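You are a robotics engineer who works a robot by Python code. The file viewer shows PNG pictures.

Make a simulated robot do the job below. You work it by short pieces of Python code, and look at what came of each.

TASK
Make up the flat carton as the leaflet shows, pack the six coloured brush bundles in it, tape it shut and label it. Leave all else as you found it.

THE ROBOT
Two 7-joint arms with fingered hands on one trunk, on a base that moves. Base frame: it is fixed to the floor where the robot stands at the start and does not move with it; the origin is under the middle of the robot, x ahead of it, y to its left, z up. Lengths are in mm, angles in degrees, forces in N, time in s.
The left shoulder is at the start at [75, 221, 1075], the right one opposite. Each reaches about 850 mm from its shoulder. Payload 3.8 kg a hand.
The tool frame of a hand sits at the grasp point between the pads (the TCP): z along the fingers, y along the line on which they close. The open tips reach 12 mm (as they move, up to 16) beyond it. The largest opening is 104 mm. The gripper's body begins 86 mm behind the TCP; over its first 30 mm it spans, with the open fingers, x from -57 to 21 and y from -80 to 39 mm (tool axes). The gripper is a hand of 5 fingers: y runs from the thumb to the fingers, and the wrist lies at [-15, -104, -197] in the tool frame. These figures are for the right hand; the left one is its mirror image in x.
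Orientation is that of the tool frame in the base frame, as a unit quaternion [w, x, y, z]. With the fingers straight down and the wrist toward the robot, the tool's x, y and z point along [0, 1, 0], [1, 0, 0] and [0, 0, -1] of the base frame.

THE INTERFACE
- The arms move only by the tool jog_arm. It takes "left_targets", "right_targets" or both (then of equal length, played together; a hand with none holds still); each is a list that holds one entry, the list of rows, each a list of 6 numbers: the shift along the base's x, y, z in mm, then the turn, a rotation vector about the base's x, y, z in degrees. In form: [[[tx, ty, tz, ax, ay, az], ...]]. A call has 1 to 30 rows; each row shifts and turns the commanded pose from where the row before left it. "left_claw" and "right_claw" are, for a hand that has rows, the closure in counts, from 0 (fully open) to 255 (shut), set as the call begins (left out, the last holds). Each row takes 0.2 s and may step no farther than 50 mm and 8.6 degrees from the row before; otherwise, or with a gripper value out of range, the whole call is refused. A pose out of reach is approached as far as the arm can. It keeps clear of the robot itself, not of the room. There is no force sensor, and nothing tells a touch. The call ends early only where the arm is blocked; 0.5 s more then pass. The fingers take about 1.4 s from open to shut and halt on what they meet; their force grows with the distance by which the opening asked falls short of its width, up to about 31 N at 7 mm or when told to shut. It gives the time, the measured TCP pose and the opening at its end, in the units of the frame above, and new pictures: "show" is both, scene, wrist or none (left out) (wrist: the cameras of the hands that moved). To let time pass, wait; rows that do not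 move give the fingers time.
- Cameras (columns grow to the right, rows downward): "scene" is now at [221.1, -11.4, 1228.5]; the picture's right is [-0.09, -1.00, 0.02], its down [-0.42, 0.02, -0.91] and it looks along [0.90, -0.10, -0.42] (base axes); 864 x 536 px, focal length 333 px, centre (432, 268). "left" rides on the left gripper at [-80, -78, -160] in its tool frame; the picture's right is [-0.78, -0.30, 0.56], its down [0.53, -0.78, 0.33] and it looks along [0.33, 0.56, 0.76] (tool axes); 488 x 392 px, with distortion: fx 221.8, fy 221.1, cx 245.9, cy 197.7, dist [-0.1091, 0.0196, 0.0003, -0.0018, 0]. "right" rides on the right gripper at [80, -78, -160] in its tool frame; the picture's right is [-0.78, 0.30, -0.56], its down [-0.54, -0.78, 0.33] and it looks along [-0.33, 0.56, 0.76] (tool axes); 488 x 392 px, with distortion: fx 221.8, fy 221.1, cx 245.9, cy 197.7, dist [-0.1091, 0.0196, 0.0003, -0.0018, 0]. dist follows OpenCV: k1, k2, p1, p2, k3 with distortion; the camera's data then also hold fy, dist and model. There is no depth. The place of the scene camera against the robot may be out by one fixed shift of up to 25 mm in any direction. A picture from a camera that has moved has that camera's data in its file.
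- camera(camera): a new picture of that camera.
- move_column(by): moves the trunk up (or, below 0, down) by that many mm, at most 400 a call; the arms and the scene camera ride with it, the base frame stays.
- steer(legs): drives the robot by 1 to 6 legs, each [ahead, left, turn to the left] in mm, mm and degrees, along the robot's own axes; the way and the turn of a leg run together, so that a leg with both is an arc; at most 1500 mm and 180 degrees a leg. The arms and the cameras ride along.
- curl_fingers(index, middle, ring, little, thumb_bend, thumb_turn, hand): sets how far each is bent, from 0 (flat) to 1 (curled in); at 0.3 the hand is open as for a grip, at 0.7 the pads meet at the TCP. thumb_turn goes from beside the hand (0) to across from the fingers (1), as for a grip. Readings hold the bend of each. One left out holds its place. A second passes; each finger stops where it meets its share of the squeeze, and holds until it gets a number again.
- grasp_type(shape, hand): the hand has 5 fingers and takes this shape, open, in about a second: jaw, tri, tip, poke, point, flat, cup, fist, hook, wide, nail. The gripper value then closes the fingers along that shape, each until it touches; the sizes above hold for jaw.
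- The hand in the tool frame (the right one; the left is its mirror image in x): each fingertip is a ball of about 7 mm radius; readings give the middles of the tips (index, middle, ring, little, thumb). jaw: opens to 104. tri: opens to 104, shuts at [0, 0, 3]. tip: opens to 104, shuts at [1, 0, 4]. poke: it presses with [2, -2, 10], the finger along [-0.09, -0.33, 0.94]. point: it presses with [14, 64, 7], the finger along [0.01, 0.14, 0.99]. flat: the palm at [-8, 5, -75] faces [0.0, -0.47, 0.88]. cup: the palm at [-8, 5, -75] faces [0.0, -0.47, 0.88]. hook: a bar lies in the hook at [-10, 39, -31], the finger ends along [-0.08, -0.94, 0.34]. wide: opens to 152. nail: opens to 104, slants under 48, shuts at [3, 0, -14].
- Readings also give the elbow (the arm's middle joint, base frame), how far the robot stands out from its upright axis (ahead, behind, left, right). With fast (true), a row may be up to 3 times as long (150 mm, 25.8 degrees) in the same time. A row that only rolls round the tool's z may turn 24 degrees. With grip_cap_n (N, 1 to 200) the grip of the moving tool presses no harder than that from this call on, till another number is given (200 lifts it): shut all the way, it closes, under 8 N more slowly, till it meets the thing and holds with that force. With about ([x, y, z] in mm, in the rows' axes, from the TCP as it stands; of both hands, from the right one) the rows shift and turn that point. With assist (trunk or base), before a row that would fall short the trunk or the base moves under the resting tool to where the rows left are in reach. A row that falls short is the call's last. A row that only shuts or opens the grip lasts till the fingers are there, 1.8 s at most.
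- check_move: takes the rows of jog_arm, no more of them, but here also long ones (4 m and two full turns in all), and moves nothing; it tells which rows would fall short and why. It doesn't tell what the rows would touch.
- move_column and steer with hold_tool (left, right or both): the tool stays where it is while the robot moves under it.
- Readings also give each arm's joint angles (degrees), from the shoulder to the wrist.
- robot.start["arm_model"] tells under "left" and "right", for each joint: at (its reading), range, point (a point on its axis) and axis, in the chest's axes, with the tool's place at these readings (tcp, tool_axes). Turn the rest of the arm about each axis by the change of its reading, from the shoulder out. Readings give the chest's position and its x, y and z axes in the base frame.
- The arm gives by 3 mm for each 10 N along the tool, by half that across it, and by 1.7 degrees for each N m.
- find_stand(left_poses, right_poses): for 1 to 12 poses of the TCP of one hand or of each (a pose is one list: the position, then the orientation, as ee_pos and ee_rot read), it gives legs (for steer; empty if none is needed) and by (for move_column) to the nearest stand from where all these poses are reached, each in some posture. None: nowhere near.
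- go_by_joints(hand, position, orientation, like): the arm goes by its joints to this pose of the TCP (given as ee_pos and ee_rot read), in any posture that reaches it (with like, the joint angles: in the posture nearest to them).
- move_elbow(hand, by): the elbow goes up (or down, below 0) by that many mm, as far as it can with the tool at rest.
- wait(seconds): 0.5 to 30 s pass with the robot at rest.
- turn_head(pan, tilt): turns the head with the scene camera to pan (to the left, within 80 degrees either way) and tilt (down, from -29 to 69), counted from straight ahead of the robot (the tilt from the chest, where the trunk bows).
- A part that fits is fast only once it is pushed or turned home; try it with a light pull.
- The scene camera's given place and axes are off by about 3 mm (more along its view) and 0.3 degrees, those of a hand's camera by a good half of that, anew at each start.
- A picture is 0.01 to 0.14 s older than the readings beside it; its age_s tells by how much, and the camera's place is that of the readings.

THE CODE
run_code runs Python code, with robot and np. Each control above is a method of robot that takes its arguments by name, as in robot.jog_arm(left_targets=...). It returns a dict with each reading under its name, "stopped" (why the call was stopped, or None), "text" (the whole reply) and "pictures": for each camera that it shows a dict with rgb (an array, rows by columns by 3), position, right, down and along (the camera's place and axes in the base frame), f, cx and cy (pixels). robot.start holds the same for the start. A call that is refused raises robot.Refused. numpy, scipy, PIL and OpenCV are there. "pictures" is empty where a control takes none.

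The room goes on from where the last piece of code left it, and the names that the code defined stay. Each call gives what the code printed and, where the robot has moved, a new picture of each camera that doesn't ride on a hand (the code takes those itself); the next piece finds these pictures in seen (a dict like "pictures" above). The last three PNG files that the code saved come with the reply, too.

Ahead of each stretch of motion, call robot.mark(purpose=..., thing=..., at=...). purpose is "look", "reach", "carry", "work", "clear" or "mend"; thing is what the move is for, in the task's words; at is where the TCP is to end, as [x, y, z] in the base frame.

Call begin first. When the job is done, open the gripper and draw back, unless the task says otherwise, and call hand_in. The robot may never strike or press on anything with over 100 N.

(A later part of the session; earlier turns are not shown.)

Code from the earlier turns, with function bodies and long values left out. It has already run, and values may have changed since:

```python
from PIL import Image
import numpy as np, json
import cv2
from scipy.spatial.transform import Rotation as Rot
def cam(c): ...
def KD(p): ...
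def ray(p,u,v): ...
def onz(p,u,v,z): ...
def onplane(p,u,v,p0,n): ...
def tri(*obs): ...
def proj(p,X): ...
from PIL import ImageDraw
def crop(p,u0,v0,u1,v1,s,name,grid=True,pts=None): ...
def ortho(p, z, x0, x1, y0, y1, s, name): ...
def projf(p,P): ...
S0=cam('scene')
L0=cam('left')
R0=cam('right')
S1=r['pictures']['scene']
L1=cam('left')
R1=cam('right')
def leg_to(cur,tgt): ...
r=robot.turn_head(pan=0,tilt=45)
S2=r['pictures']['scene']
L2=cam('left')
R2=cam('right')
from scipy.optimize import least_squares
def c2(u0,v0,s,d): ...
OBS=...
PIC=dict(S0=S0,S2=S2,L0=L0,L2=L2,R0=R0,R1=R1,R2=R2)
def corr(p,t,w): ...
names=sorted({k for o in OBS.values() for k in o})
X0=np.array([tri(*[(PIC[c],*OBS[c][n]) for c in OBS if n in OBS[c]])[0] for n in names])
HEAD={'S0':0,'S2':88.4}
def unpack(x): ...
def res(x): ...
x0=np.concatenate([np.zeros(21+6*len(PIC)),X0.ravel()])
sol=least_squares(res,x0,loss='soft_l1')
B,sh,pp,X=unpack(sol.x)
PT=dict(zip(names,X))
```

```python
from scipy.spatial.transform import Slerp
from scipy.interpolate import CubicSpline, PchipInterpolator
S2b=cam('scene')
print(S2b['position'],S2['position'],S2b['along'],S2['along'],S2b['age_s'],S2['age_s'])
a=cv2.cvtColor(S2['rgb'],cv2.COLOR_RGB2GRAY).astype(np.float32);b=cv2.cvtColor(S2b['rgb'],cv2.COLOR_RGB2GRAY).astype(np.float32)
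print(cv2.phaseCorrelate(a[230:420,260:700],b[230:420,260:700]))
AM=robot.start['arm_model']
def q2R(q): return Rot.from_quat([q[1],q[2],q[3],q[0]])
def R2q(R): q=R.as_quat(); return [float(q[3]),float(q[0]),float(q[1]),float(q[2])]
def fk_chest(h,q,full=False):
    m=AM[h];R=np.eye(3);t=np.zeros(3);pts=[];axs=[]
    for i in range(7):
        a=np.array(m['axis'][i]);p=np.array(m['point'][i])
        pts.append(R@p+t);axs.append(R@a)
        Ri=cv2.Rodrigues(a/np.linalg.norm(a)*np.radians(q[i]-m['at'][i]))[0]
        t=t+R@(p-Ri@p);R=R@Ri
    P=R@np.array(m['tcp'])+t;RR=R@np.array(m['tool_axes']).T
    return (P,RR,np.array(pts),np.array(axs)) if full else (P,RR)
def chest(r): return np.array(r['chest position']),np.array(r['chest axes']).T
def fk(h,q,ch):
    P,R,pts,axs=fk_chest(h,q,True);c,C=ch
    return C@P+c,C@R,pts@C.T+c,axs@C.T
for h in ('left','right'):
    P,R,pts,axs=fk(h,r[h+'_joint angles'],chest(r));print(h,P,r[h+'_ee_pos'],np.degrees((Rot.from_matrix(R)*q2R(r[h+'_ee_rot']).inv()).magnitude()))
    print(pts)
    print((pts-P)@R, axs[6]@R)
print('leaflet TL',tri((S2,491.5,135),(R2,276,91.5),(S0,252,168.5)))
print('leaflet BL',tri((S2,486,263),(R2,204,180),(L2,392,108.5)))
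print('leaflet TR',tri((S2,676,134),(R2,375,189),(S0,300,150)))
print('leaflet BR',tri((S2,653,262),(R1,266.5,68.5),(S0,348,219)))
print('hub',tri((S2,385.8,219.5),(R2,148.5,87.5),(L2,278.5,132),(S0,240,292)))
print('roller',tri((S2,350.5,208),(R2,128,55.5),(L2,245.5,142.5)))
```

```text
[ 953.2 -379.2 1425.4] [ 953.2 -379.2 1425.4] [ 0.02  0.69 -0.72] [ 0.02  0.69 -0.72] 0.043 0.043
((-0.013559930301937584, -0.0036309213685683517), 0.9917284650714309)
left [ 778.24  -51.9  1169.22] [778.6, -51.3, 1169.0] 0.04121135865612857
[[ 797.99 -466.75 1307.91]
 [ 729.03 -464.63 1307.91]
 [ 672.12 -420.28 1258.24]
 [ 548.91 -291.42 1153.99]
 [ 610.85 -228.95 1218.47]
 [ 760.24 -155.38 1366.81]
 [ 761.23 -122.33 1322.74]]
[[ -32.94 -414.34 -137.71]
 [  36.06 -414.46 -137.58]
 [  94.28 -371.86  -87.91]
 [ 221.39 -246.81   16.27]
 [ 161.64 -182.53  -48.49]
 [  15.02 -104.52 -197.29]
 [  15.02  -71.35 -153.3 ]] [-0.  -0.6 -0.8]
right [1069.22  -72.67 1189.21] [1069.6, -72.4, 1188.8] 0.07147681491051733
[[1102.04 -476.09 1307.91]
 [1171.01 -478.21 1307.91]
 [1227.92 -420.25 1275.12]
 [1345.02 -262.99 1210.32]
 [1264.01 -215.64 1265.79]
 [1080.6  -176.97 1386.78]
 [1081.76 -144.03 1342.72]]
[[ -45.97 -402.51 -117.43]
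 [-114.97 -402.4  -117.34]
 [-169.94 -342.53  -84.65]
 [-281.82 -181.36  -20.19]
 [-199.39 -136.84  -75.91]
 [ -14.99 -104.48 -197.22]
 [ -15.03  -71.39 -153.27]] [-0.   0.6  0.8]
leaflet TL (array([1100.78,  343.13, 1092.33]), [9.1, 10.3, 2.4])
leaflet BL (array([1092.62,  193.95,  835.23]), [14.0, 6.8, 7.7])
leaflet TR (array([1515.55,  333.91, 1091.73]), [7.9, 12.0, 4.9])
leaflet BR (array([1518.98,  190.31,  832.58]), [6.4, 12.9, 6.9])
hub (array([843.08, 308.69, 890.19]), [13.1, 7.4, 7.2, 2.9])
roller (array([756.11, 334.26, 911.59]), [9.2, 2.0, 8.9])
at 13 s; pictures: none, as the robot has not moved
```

```python
def fit(mode):
    def res(x):
        B,sh,pp,X=unpack(x);out=[]
        for i,c in enumerate(PIC):
            q=corr(PIC[c],B[c[0]][:3]+pp[i,:3],B[c[0]][3:]+pp[i,3:])
            if c[0]=='S':
                if mode=='robot': q['position']=q['position']+Rot.from_euler('z',HEAD[c],degrees=True).apply(sh)
                elif mode=='world': q['position']=q['position']+sh
                else: q=corr(q,sh,[0,0,0])
            for n,uv in OBS[c].items(): out+=list((projf(q,X[[names.index(n)]])[0]-uv)/0.5)
        out+=list(B['S']/[3,3,4,.3,.3,.3])+list(B['L']/[1.7,1.7,2,.17,.17,.17])+list(B['R']/[1.7,1.7,2,.17,.17,.17])+list(sh/15)+list((pp/[.7,.7,.7,.07,.07,.07]).ravel())
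        return np.array(out)
    s=least_squares(res,x0);return s
for mode in ('robot','world','cam'):
    s=fit(mode);B,sh,pp,X=unpack(s.x);print(mode,s.cost,B,sh);print(pp[:2])
```

```text
robot 85.82111077076603 {'S': array([ 0.8 , -3.24, -2.  , -0.18, -0.08, -0.02]), 'L': array([ 0.89, -2.22,  0.98, -0.03,  0.11, -0.3 ]), 'R': array([ 2.36, -0.24,  1.76,  0.22,  0.09, -0.16])} [-9.13  5.25 -8.4 ]
[[ 2.64  0.69 -0.33 -0.08  0.28 -0.1 ]
 [-2.6  -0.87  0.27  0.07 -0.29  0.1 ]]
world 26.36097607432126 {'S': array([-3.38,  0.74,  0.02, -0.28,  0.1 ,  0.1 ]), 'L': array([ 0.46, -0.6 , -0.13,  0.01,  0.07, -0.06]), 'R': array([ 0.84,  0.73,  0.35,  0.15, -0.01,  0.03])} [-14.63  -5.27  -3.1 ]
[[-0.06  0.09  0.14 -0.01  0.02 -0.01]
 [-0.12 -0.05 -0.14 -0.   -0.01  0.02]]
cam 91.89147301951888 {'S': array([-0.15,  0.06, -1.13, -0.3 , -0.19,  0.04]), 'L': array([ 0.67, -2.72,  0.27, -0.06,  0.14, -0.3 ]), 'R': array([ 3.27, -0.49,  1.29,  0.19,  0.09, -0.19])} [-1.93  6.97 -3.4 ]
[[ 2.65  0.69 -0.72 -0.08  0.27 -0.11]
 [-2.66 -0.68  0.69  0.06 -0.28  0.11]]
at 13 s; pictures: none, as the robot has not moved
```

```python
s=fit('world');CB,CSH,pp,X=unpack(s.x)
PT=dict(zip(names,X))
for n in names: print(n,PT[n])
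for a,b in [('FL','NL'),('FR','NR'),('lfn','rfn'),('lnn','rnn'),('lfn','fsi'),('fsi','rfn'),('lfn','lnn'),('rfn','rnn'),('FL','lfn'),('NL','lnn'),('NR','rnn'),('FR','rfn'),('fsi','nsi')]: print(a,b,round(np.linalg.norm(PT[a]-PT[b]),1))
def cal(p,c):
    k=c[0].upper();q=corr(p,CB[k][:3],CB[k][3:])
    if k=='S': q['position']=q['position']+CSH
    q['raw']=p
    return q
def cam(c): return cal(robot.camera(camera=c)['pictures'][c],c)
S0,S1,S2=[cal(p,'S') for p in (S0,S1,S2)];L0,L1,L2=[cal(p,'L') for p in (L0,L1,L2)];R0,R1,R2=[cal(p,'R') for p in (R0,R1,R2)]
print('leaflet TL',tri((S2,491.5,135),(R2,276,91.5),(S0,252,168.5)))
print('leaflet BL',tri((S2,486,263),(R2,204,180),(L2,392,108.5)))
print('leaflet TR',tri((S2,676,134),(R2,375,189),(S0,300,150)))
print('leaflet BR',tri((S2,653,262),(R1,266.5,68.5),(S0,348,219)))
print('hub',tri((S2,385.8,219.5),(R2,148.5,87.5),(L2,278.5,132),(S0,240,292)))
print('roller',tri((S2,350.5,208),(R2,128,55.5),(L2,245.5,142.5)))
ortho(S2,821,500,1600,-200,550,1.3,'a.png')
Image.open('a.png').rotate(-90,expand=True).save('a.png')
```

```text
FL [694.68 242.23 827.53]
FR [1121.79  176.5   836.64]
NL [650.93 -40.06 827.59]
NR [1076.24 -109.09  834.15]
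TC [ 557.35 -147.56  819.12]
Y [ 896.12 -135.95  822.51]
Y2 [1310.19 -146.17  823.32]
fsi [854.65 128.73 834.61]
fso [868.04 215.11 834.78]
lfn [677.56 153.32 828.36]
lnn [661.97  49.8  825.92]
nsi [837.58  18.88 834.54]
nso [824.42 -68.23 834.59]
rfn [1112.55   92.92  830.09]
rnn [1094.79  -21.09  832.36]
FL NL 285.7
FR NR 289.2
lfn rfn 439.2
lnn rnn 438.6
lfn fsi 178.9
fsi rfn 260.4
lfn lnn 104.7
rfn rnn 115.4
FL lfn 90.5
NL lnn 90.6
NR rnn 90.0
FR rfn 84.3
fsi nsi 111.2
leaflet TL (array([1094.08,  344.15, 1085.64]), [1.2, 1.0, 0.3])
leaflet BL (array([1089.71,  197.18,  826.13]), [0.7, 1.1, 1.0])
leaflet TR (array([1510.05,  332.92, 1085.02]), [2.7, 3.7, 1.0])
leaflet BR (array([1509.28,  186.41,  827.15]), [1.1, 1.6, 1.0])
hub (array([836.82, 313.3 , 880.34]), [1.4, 1.4, 1.7, 0.3])
roller (array([738.72, 370.11, 877.46]), [1.1, 0.4, 1.1])
at 13 s; pictures: a.png
```

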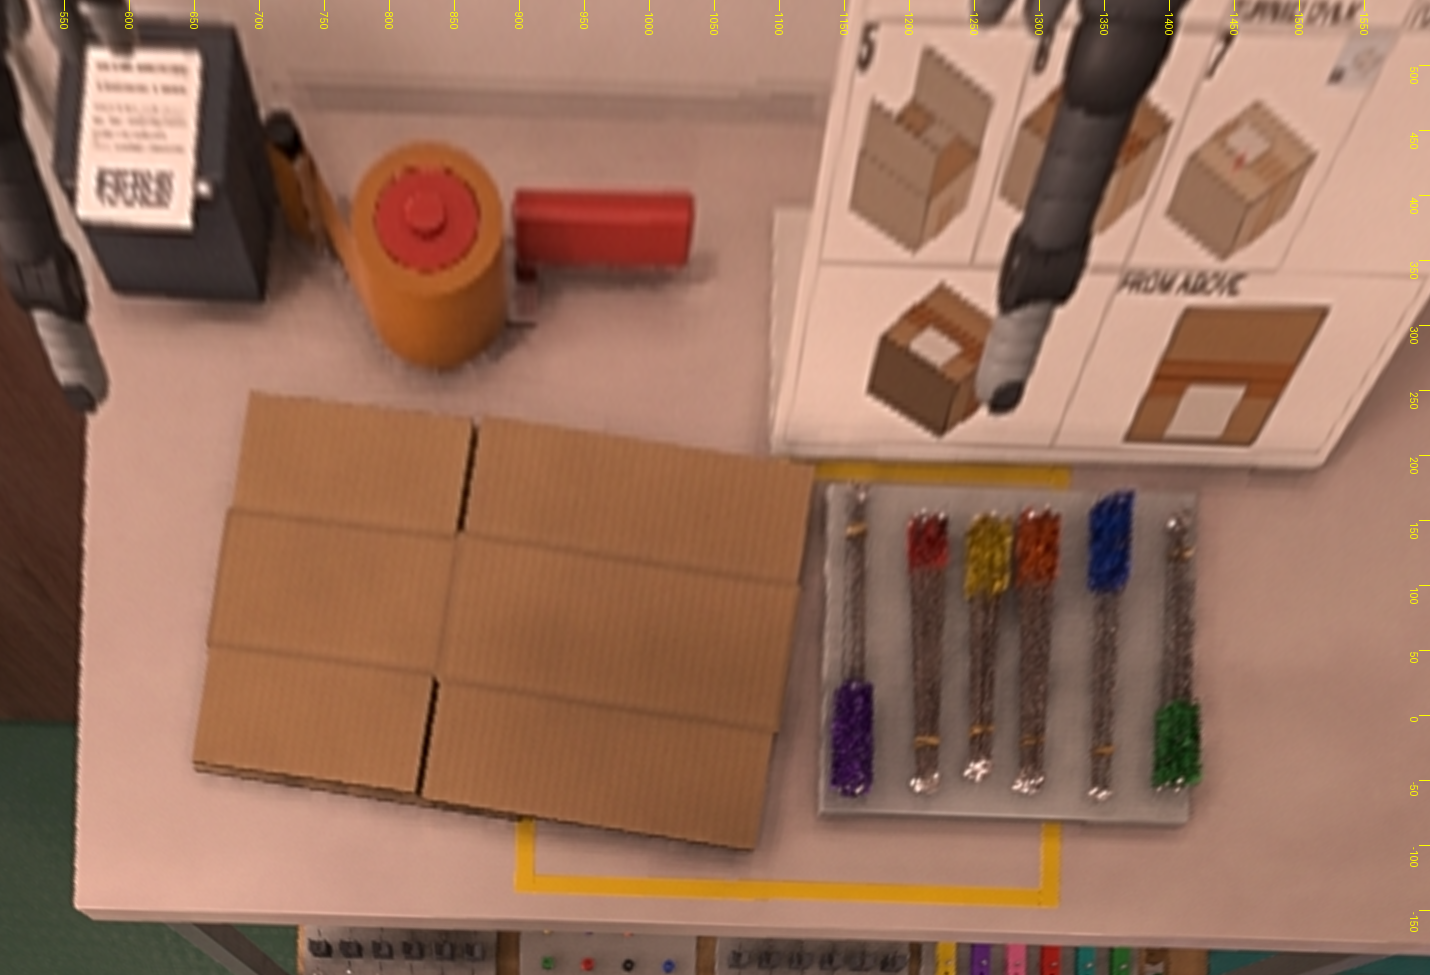

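```python
crop(L2,220,75,350,175,10,'a.png')
crop(R1,40,0,180,50,10,'b.png')
ortho(S2b if 'raw' in S2b else cal(S2b,'S'),877,690,1060,240,440,3.5,'c.png')
Image.open('c.png').rotate(-90,expand=True).save('c.png')
```

```text
at 13 s; pictures: a.png, b.png, c.png
```

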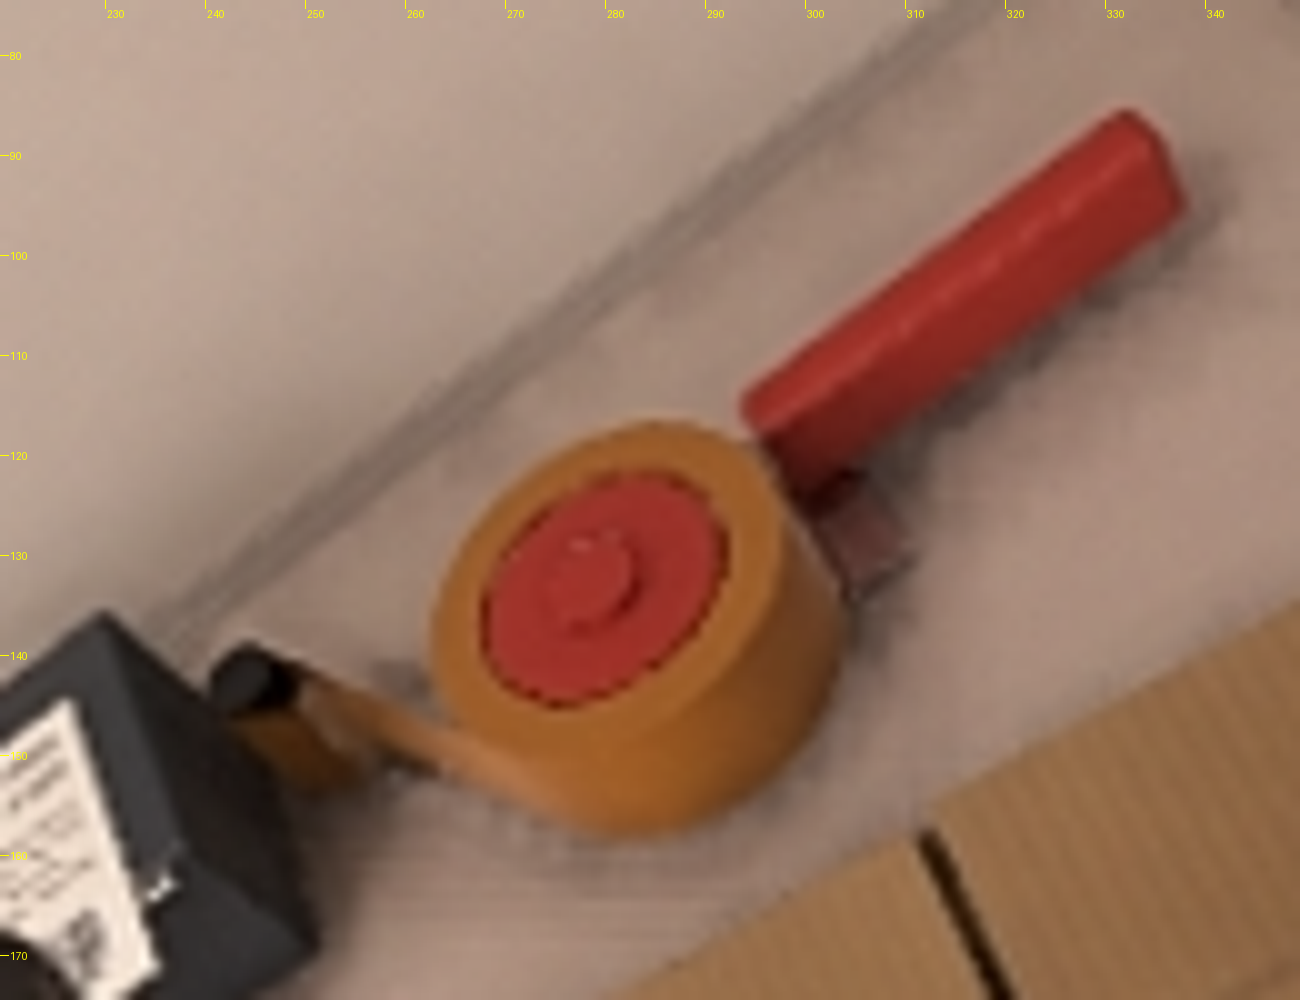

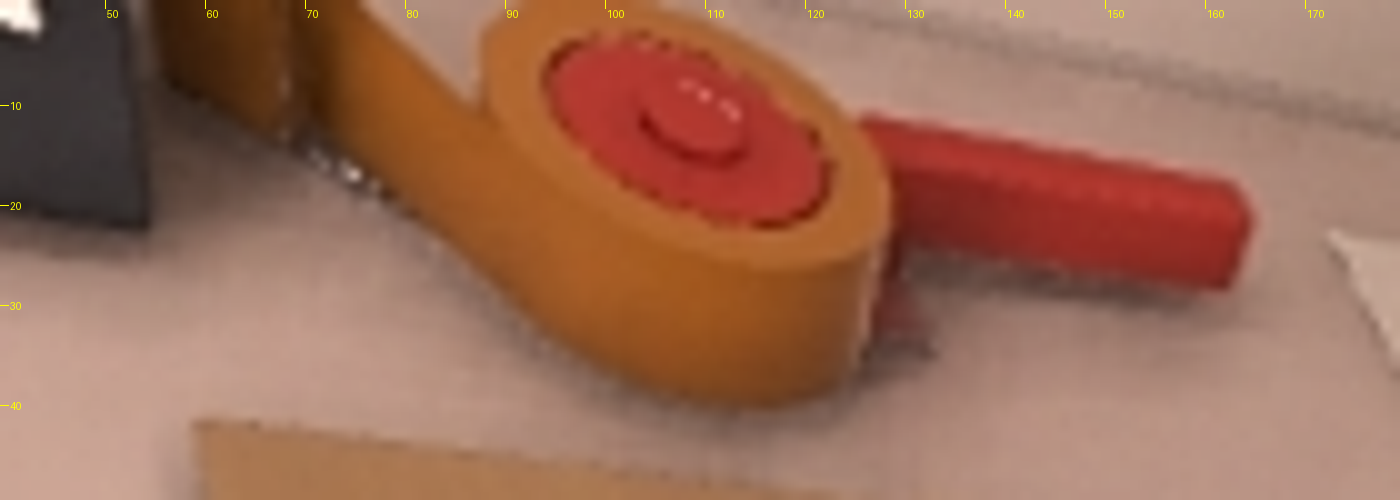

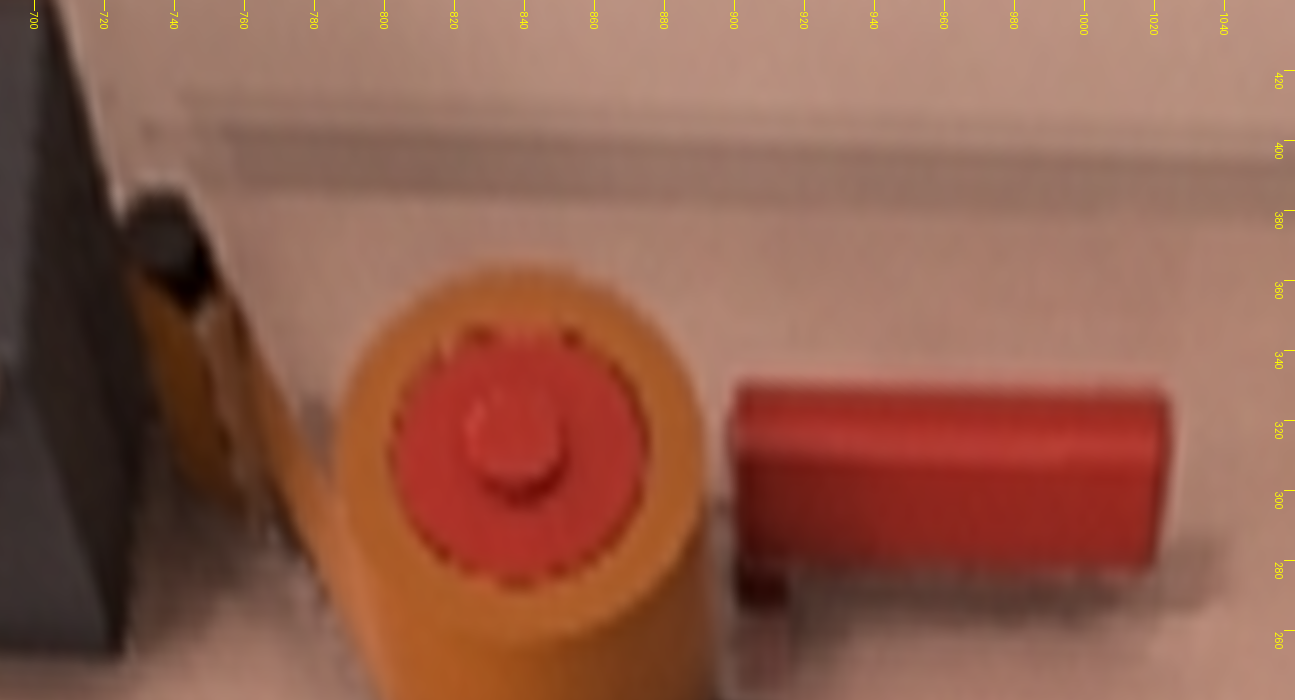

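```python
np.set_printoptions(precision=1)
def unit(v): v=np.array(v,float); return v/np.linalg.norm(v)
def Rzy(z,y):
    z=unit(z);y=np.array(y,float);y=unit(y-z*(y@z));return Rot.from_matrix(np.stack([np.cross(y,z),y,z],1))
def Rax(a,deg): return Rot.from_rotvec(unit(a)*np.radians(deg))
CMD={};LAST=r
def sync(r,hands=('left','right')):
    global LAST;LAST=r
    for h in hands: CMD[h]=(np.array(r[h+'_ee_pos'],float),q2R(r[h+'_ee_rot']))
sync(r)
def ik(h,P,R,ch,q0,it=60):
    rng=np.array(AM[h]['range']);lo=rng[:,0]+2;hi=rng[:,1]-2
    q0=np.clip(np.array(q0,float),lo+1e-3,hi-1e-3);Rm=R.as_matrix()
    def f(q):
        p,r_,_,_=fk(h,q,ch)
        return np.concatenate([p-P,200*cv2.Rodrigues(r_@Rm.T)[0].ravel(),0.01*(q-q0)])
    def J(q):
        p,r_,pts,axs=fk(h,q,ch)
        return np.vstack([np.cross(axs,p-pts).T*np.pi/180,200*axs.T*np.pi/180,0.01*np.eye(7)])
    s=least_squares(f,q0,jac=J,bounds=(lo,hi),max_nfev=it)
    return s.x,float(np.linalg.norm(s.fun[:6]))
def chest_at(x,y,hd,z):
    k=(1308-z)/226.;bow=1+12.1*k;cx=-24+62*k
    Rz=Rot.from_euler('z',hd,degrees=True)
    return np.array([x,y,0])+Rz.apply([cx,0,z]),(Rz*Rot.from_euler('y',bow,degrees=True)).as_matrix()
def seglen(a,b,vs,ws):
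    return max(np.linalg.norm(b[0]-a[0])/vs,np.degrees((b[1]*a[1].inv()).magnitude())/ws)
def plan(paths,vs=40,ws=7.5,smooth=True,nmin=1):
    # paths: {hand:[(p,R),...]} equal length; returns {hand:[poses per row]}
    hs=list(paths);W={h:[CMD[h]]+[(np.array(p,float),R) for p,R in paths[h]] for h in hs}
    n=len(W[hs[0]])
    vs_=np.broadcast_to(vs,n-1)
    T=np.concatenate([[0],np.cumsum([max(1e-3,max(seglen(W[h][i],W[h][i+1],vs_[i],ws) for h in hs)) for i in range(n-1)])])
    N=max(nmin,int(np.ceil(T[-1]-1e-6)))
    while True:
        ts=np.linspace(0,T[-1],N+1)[1:];out={};ok=True
        for h in hs:
            Ps=np.array([w[0] for w in W[h]])
            pp=PchipInterpolator(T,Ps)(ts) if smooth and n>2 else np.stack([np.interp(ts,T,Ps[:,k]) for k in range(3)],1)
            rr=Slerp(T,Rot.concatenate([w[1] for w in W[h]]))(np.clip(ts,0,T[-1]))
            out[h]=[(pp[i],rr[i]) for i in range(N)]
            seq=[CMD[h]]+out[h]
            if max(seglen(seq[i],seq[i+1],49.5,8.5) for i in range(N))>1: ok=False
        if ok: return out
        N+=1
def torows(h,poses,start=None):
    prev=start or CMD[h];rows=[]
    for p,R in poses:
        rows.append([float(x) for x in np.concatenate([p-prev[0],np.degrees((R*prev[1].inv()).as_rotvec())])]);prev=(p,R)
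    return rows
def status(r):
    print('t',r['time_s'],'stopped:',r['stopped'])
    for h in ('left','right'):
        e=np.array(r[h+'_ee_pos'])-CMD[h][0];er=np.degrees((q2R(r[h+'_ee_rot'])*CMD[h][1].inv()).as_rotvec())
        print(' ',h,np.array(r[h+'_ee_pos']),'err',e,er,'w',r[h+'_gripper_width'],'bend',r[h+'_bend'],'q',np.round(r[h+'_joint angles']).astype(int),'elb',np.round(r[h+'_elbow']))
def run(pl,quiet=False,**kw):
    global LAST
    N=len(next(iter(pl.values())));k=int(np.ceil(N/30));cuts=np.linspace(0,N,k+1).astype(int)
    for a,b in zip(cuts[:-1],cuts[1:]):
        args={h+'_targets':[torows(h,pl[h][a:b])] for h in pl};args.update(kw)
        r=robot.jog_arm(**args);LAST=r
        for h in pl: CMD[h]=pl[h][b-1]
        if r['stopped']:
            print('STOPPED',r['text'][:600]);status(r);sync(r,list(pl));return r
    if not quiet: status(r)
    return r
def check(pl):
    N=len(next(iter(pl.values())));idx=sorted(set(np.linspace(0,N-1,min(N,30)).round().astype(int)))
    r=robot.check_move(**{h+'_targets':[torows(h,[pl[h][i] for i in idx])] for h in pl})
    print(N,'rows;',r['text'][:900]);return r
def simq(pl,ch=None,q0=None,every=3):
    for h in pl:
        q=np.array(q0[h] if q0 else LAST[h+'_joint angles']);c=ch or chest(LAST)
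        for i,(P,R) in enumerate(pl[h]):
            q,e=ik(h,P,R,c,q)
            if i%every==0 or i==len(pl[h])-1 or e>2: print(h,i,np.round(q).astype(int),round(e,1),'elb',np.round(fk(h,q,c)[2][3]))
def handcam(h,P,R):
    sg=1 if h=='right' else -1;base=(R2 if h=='right' else L2)
    q=dict(base);q['position']=P+R.apply([80*sg,-78,-160])
    q['right']=R.apply(unit([-.776,.296*sg,-.557*sg]));q['down']=R.apply(unit([-.535*sg,-.777,.331]));q['along']=R.apply(unit([-.335*sg,.555,.761]))
    return q
DOWN=Rzy([0,0,-1],[0,1,0])
ch=chest_at(870,-400,88.6,1200)
gun=np.array([[738,370,877],[837,311,877],[1020,347,865],[640,330,905]])
for P,R in [([680,320,960],DOWN),([690,330,970],Rax([1,0,0],15)*DOWN),([690,350,980],Rax([1,0,0],25)*DOWN)]:
    q,e=ik('left',np.array(P,float),R,ch,LAST['left_joint angles']);c=handcam('left',np.array(P,float),R)
    print(P,q,e,c['position'],projf(c,gun).round().tolist())
q,e=ik('right',np.array([960,347,838.]),DOWN,ch,LAST['right_joint angles']);print(q,e)
for nm,o in dict(dispTopFR=((S2,342,192.5),(R2,130.5,37)),dispTopNR=((S2,333.5,216.5),(R2,103,50.5)),labNR=((S2,322.5,223.5),(R2,86,50)),labNL=((S2,292,223),(R2,57.5,28.5)),labFR=((S2,333,196.5),(R2,118.5,33.5))).items(): print(nm,tri(*o))
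print('wall',onz(S2,450,204,821),onz(S2,450,200,821))
```

```text
[680, 320, 960] [ 67.5  19.9 -35.8  60.1  30.  -72.6  20.2] 0.006134387756555539 [ 760.  242. 1120.] [[313.0, 192.0], [427.0, 183.0], [615.0, 37.0], [246.0, 256.0]]
[690, 330, 970] [ 59.4  24.3 -36.4  73.8  21.6 -61.9  28.8] 0.0034373612340563137 [ 770.   213.2 1104.4] [[324.0, 224.0], [441.0, 217.0], [661.0, 72.0], [250.0, 282.0]]
[690, 350, 980] [ 57.   24.9 -36.6  75.   14.2 -51.9  33.5] 0.0034955948561862737 [ 770.   211.7 1092. ] [[341.0, 254.0], [474.0, 251.0], [883.0, 69.0], [258.0, 312.0]]
[ 77.4  -7.7 -47.   11.   29.  -41.8  21.6] 9.277299948253777
dispTopFR (array([710.2, 420.7, 893.3]), [0.1, 0.1])
dispTopNR (array([703.7, 313.4, 893.8]), [1.7, 1.7])
labNR (array([683.8, 278.3, 898.9]), [1.0, 1.0])
labNL (array([604.6, 289. , 893.8]), [0.7, 0.7])
labFR (array([690.2, 394.7, 899.1]), [0.8, 0.8])
wall [1018.6  457.7  821. ] [1020.1  478.7  821. ]
at 13 s; pictures: none, as the robot has not moved
```

```python
LEAF=np.array([[1094,344,1085.5],[1510,333,1085],[1509.3,186.4,827],[1089.7,197,826]])
for P,R in [([1200,60,1020],Rax([0,0,1],-30)*Rax([1,0,0],10)*DOWN),([1250,60,1020],Rax([0,0,1],-30)*Rax([1,0,0],25)*DOWN),([1280,40,1020],Rax([0,0,1],-40)*Rax([1,0,0],25)*DOWN),([1300,40,1000],Rax([0,0,1],-35)*Rax([1,0,0],20)*DOWN),([1330,40,1000],Rax([0,0,1],-20)*Rax([1,0,0],20)*DOWN)]:
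    q,e=ik('right',np.array(P,float),R,ch,LAST['right_joint angles']);c=handcam('right',np.array(P,float),R)
    print(P,q,round(e,1),c['position'],projf(c,LEAF).round().tolist())
```

```text
[1200, 60, 1020] [ 30.4  68.2 -18.9 134.   33.5 -94.5  69.3] 0.0 [1078.4    9.4 1164. ] [[142.0, -45.0], [344.0, 105.0], [281.0, 216.0], [85.0, 192.0]]
[1250, 60, 1020] [  0.1  48.8   9.  139.    7.8 -83.9  51.6] 0.0 [1111.6  -19.8 1132. ] [[87.0, -30.0], [298.0, 125.0], [249.0, 242.0], [13.0, 218.0]]
[1280, 40, 1020] [ -1.5  48.3  10.9 139.7   2.8 -90.6  55.9] 0.0 [1129.8  -14.5 1132. ] [[-101.0, -191.0], [264.0, 95.0], [223.0, 220.0], [-63.0, 223.0]]
[1300, 40, 1000] [ -3.4  40.2  19.1 136.1  10.  -84.8  42.1] 0.0 [1161.   -19.  1123.7] [[-144.0, -326.0], [287.0, 82.0], [236.0, 213.0], [-52.0, 189.0]]
[1330, 40, 1000] [ -2.9  30.2  33.  131.   27.9 -75.7  12.9] 0.0 [1211.   -52.9 1123.7] [[66.0, -104.0], [311.0, 106.0], [245.0, 233.0], [-14.0, 154.0]]
at 13 s; pictures: none, as the robot has not moved
```

```python
robot.mark(purpose="reach",thing="flat carton",at=[700,35,1060])
r=robot.steer(legs=[leg_to(LAST['robot x, y, heading'],[870,-400,88.6])]);print(r['stopped'],r['robot x, y, heading'])
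r=robot.move_column(by=-100);print(r['stopped'],r['chest position'],r['chest axes'])
sync(r);status(r)
pl=plan({'left':[([690,200,1030],DOWN),([680,320,965],DOWN)],
         'right':[([1120,15,1070],Rax([0,0,1],-12)*Rax([1,0,0],15)*DOWN),([1235,15,1030],Rax([0,0,1],-25)*Rax([1,0,0],27)*DOWN)]})
check(pl)
```

```text
stopped in leg 1: the robot was blocked (the scanner: something stands in the base's way); the commanded pose is now the measured one [880.7, -406.0, 88.8]
None [879.0, -412.9, 1208.2] [[0.0245, 0.9962, -0.0834], [-0.9997, 0.0246, 0.0], [0.002, 0.0834, 0.9965]]
t 20.3 stopped: None
  left [ 705.    27.  1071.4] err [0. 0. 0.] [0. 0. 0.] w 103.9 bend [0.3, 0.3, 0.3, 0.3, 0.3, 0.97] q [  43   39  -20  134   41 -113   43] elb [ 484. -195. 1037.]
  right [ 994.9    7.5 1090.9] err [0. 0. 0.] [0. 0. 0.] w 103.6 bend [0.3, 0.3, 0.3, 0.3, 0.3, 0.97] q [  62   37  -42  132   46 -115   62] elb [1263. -160. 1094.]
8 rows; right hand would fall short: row 5, 6, 7, 8 (row 5: joint 4 at its end (1 is at the shoulder); short by 33.0 mm and 5.0 degrees; the last pose is in reach with the trunk moved by 50.0 mm; with assist the robot looks for a place from which the rows are in reach)
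left fingertips at the last pose, as now bent (base frame): [[686.0, 378.0, 960.0], [669.0, 379.0, 959.0], [652.0, 380.0, 963.0], [637.0, 377.0, 982.0], [680.0, 261.0, 961.0]]
right fingertips at the last pose, as now bent (base frame): [[1253.0, 66.0, 1052.0], [1269.0, 60.0, 1051.0], [1283.0, 51.0, 1055.0], [1293.0, 35.0, 1071.0], [1214.0, -32.0, 1000.0]]
at 20 s; pictures: scene
```

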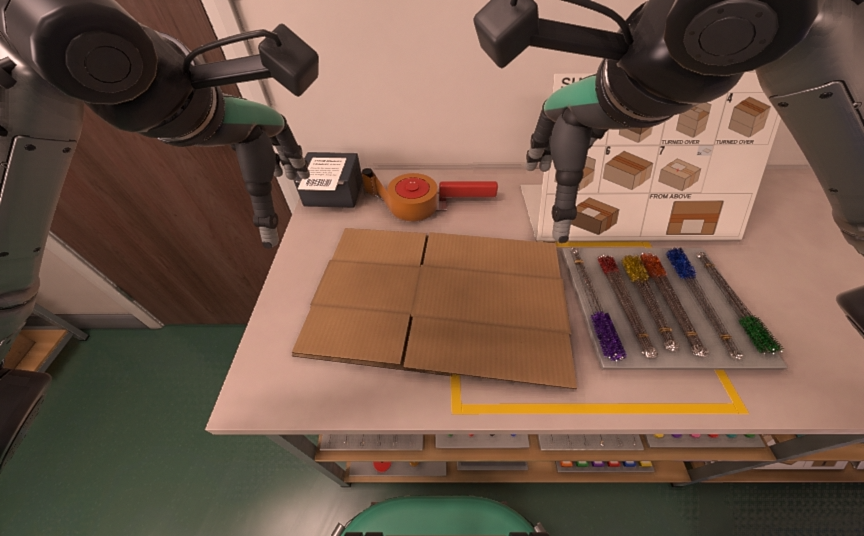

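```python
pl=plan({'left':[([690,200,1030],DOWN),([680,320,965],DOWN)],
         'right':[([1120,60,1060],Rax([0,0,1],-10)*Rax([1,0,0],10)*DOWN),([1245,75,1010],Rax([0,0,1],-22)*Rax([1,0,0],24)*DOWN)]})
c=check(pl)
if 'fall short' not in c['text']:
    robot.mark(purpose="look",thing="tape gun and leaflet",at=[680,320,965])
    r=run(pl)
    L3=cam('left');R3=cam('right');S3=cam('scene')
    crop(L3,230,90,488,300,6,'a.png');crop(R3,0,0,340,270,4.5,'b.png')
```

```text
8 rows; every row is in reach
left fingertips at the last pose, as now bent (base frame): [[686.0, 378.0, 960.0], [669.0, 379.0, 959.0], [652.0, 380.0, 963.0], [637.0, 377.0, 982.0], [680.0, 261.0, 961.0]]
right fingertips at the last pose, as now bent (base frame): [[1261.0, 127.0, 1029.0], [1277.0, 122.0, 1029.0], [1292.0, 114.0, 1032.0], [1303.0, 100.0, 1049.0], [1226.0, 26.0, 983.0]]
t 22.4 stopped: None
  left [680.6 319.  962.5] err [ 0.6 -1.  -2.5] [-0.1 -0.1  0.1] w 104.0 bend [0.3, 0.3, 0.3, 0.3, 0.3, 0.97] q [ 69  18 -38  51  32 -68  18] elb [ 589. -102. 1104.]
  right [1246.6   74.2 1009. ] err [ 1.6 -0.8 -1. ] [-0.1 -0.  -0.1] w 103.6 bend [0.3, 0.3, 0.3, 0.3, 0.3, 0.97] q [ 34  89 -40 133  20 -65  84] elb [1392. -353. 1194.]
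at 22 s; pictures: scene, a.png, b.png
```

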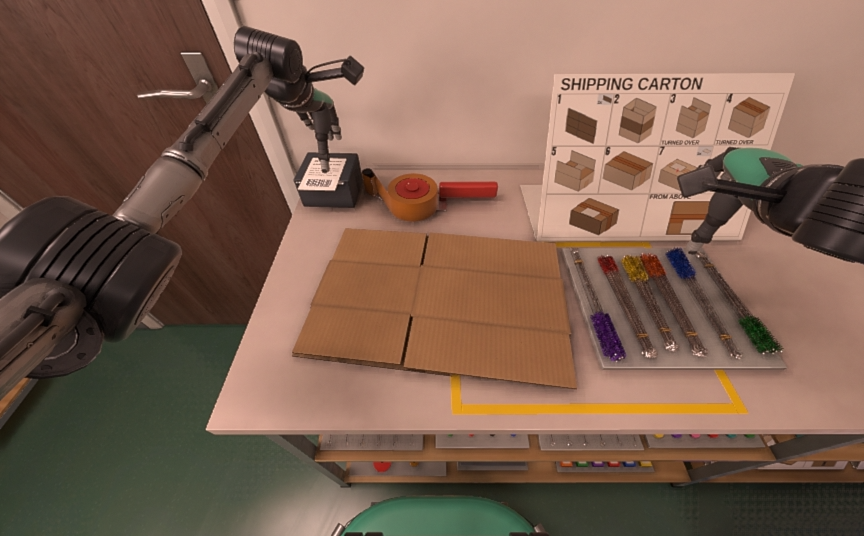

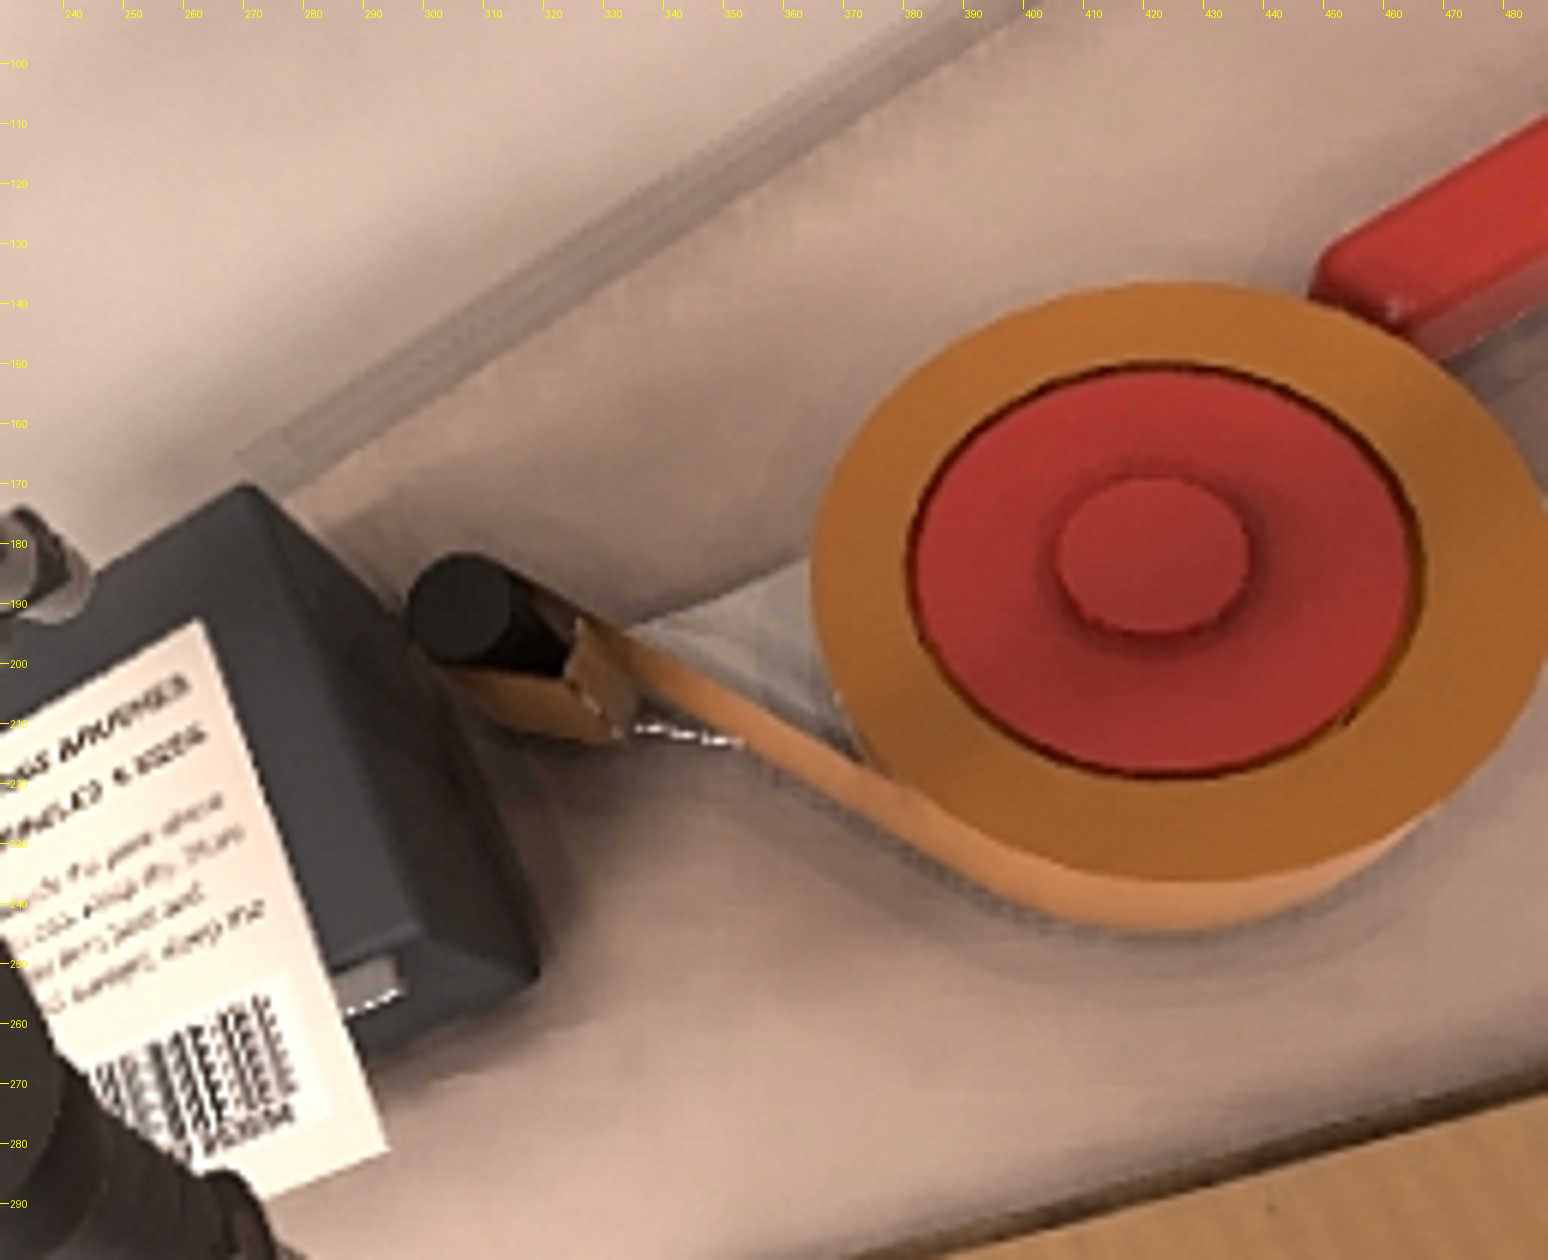

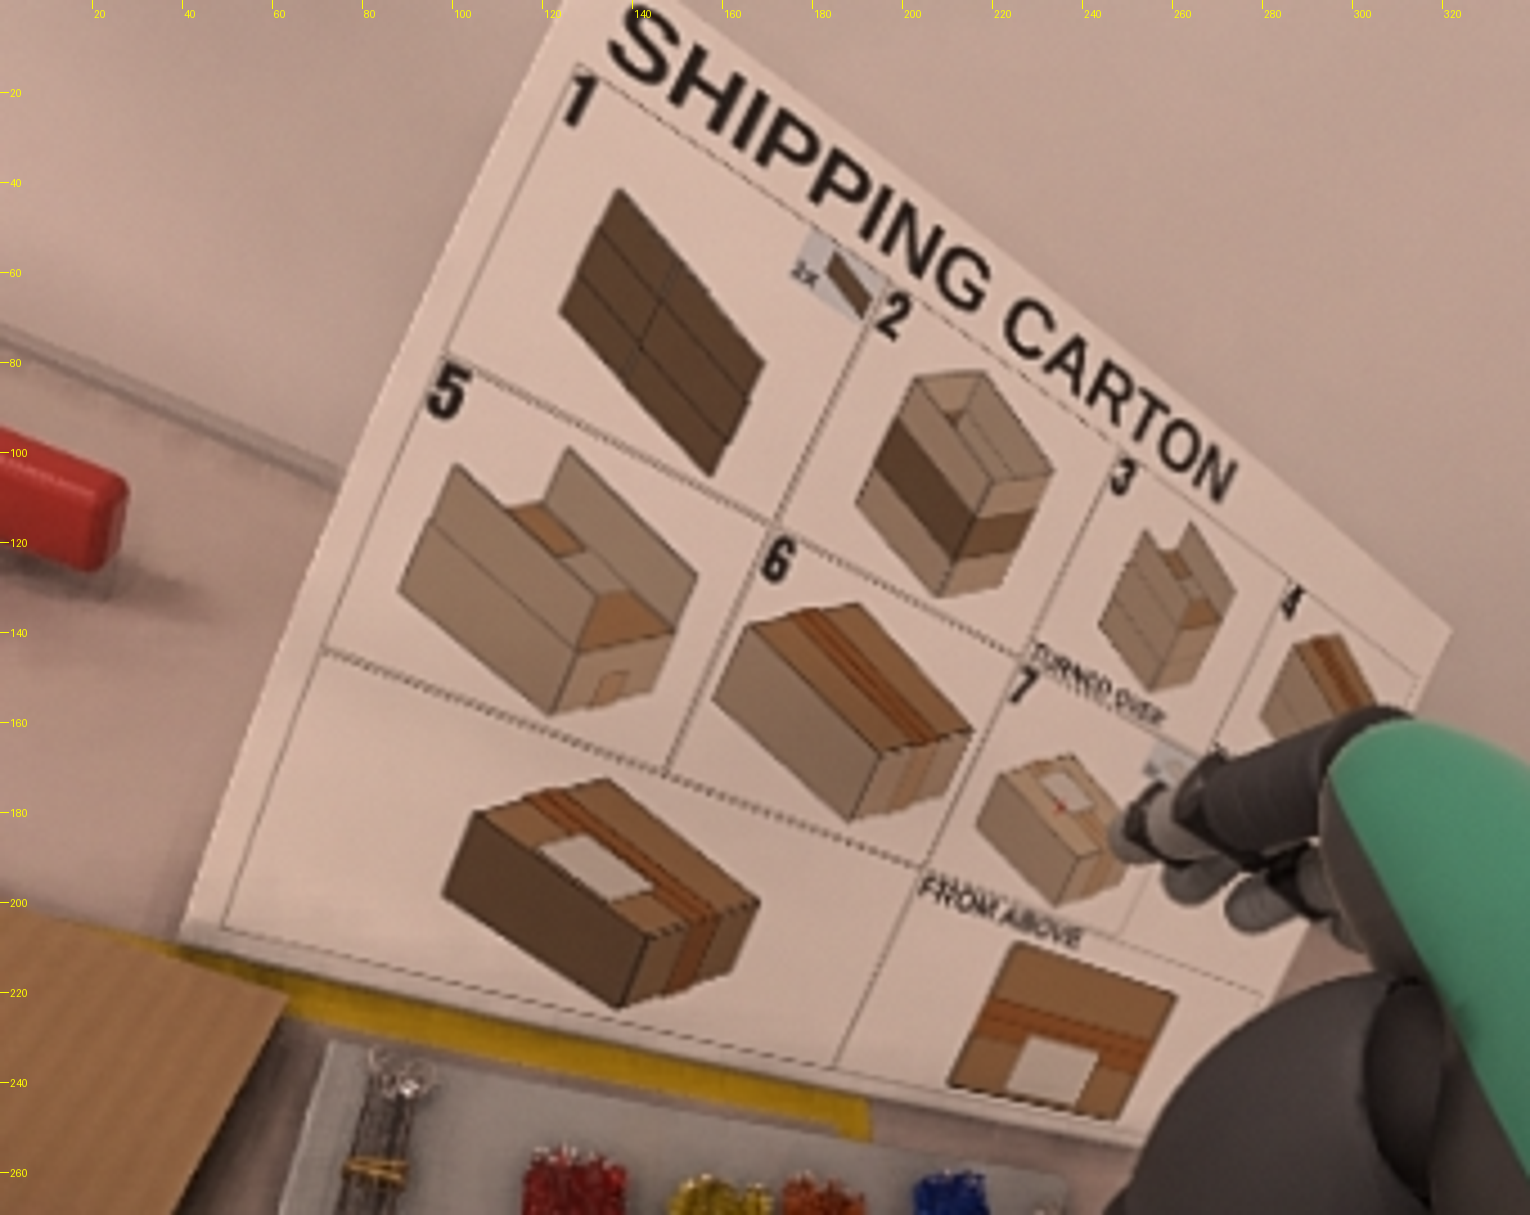

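```python
def avgcam(c,n=6):
    ps=[cam(c) for _ in range(n)];q=dict(ps[0]);q['rgb']=np.mean([p['rgb'].astype(float) for p in ps],0).round().astype(np.uint8);return q
def rect(p,O,ex,ey,w,h,s,name=None,gamma=1.0,st=20):
    O,ex,ey=[np.array(a,float) for a in (O,ex,ey)]
    W=int(w*s);H=int(h*s);A,Bb=np.meshgrid((np.arange(W)+.5)/s,(np.arange(H)+.5)/s)
    P=O+A.reshape(-1,1)*ex+Bb.reshape(-1,1)*ey
    uv=projf(p,P).reshape(H,W,2).astype(np.float32)
    o=cv2.remap(p['rgb'],uv[...,0],uv[...,1],cv2.INTER_CUBIC)
    o=(255*(o/255.)**gamma).astype(np.uint8)
    im=Image.fromarray(o);d=ImageDraw.Draw(im)
    for a in range(0,int(w),st): d.line([(a*s,0),(a*s,8)],fill='yellow');d.text((a*s+2,8),str(a),fill='yellow')
    for a in range(0,int(h),st): d.line([(0,a*s),(8,a*s)],fill='yellow');d.text((10,a*s-5),str(a),fill='yellow')
    if name: im.save(name)
    return im
def top(p,z,x0,x1,y0,y1,s,name,gamma=1.0,pts=None):
    W=int((x1-x0)*s);H=int((y1-y0)*s);A,Bb=np.meshgrid(x0+(np.arange(W)+.5)/s,y1-(np.arange(H)+.5)/s)
    uv=projf(p,np.stack([A.ravel(),Bb.ravel(),np.full(A.size,float(z))],1)).reshape(H,W,2).astype(np.float32)
    o=cv2.remap(p['rgb'],uv[...,0],uv[...,1],cv2.INTER_CUBIC);o=(255*(o/255.)**gamma).astype(np.uint8)
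    im=Image.fromarray(o);d=ImageDraw.Draw(im);st=50 if s<2 else (20 if s<6 else 10)
    for x in range(int(x0//st+1)*st,int(x1),st): d.line([((x-x0)*s,0),((x-x0)*s,8)],fill='yellow');d.text(((x-x0)*s+2,8),str(x),fill='yellow')
    for y in range(int(y0//st+1)*st,int(y1),st): d.line([(0,(y1-y)*s),(8,(y1-y)*s)],fill='yellow');d.text((10,(y1-y)*s-5),str(y),fill='yellow')
    if pts is not None:
        for q in pts: x=(q[0]-x0)*s;y=(y1-q[1])*s;d.ellipse([x-3,y-3,x+3,y+3],outline='cyan')
    im.save(name)
L3=avgcam('left');R3=avgcam('right');S3=avgcam('scene')
rect(R3,LEAF[0],unit(LEAF[1]-LEAF[0]),unit(LEAF[3]-LEAF[0]),420,300,3.6,'a.png')
top(L3,873,700,900,250,410,7,'b.png',gamma=0.6)
crop(S3,350,155,510,230,10,'c.png')
print(L3['position'])
```

```text
[ 762.3  243.3 1122.8]
at 22 s; pictures: a.png, b.png, c.png
```

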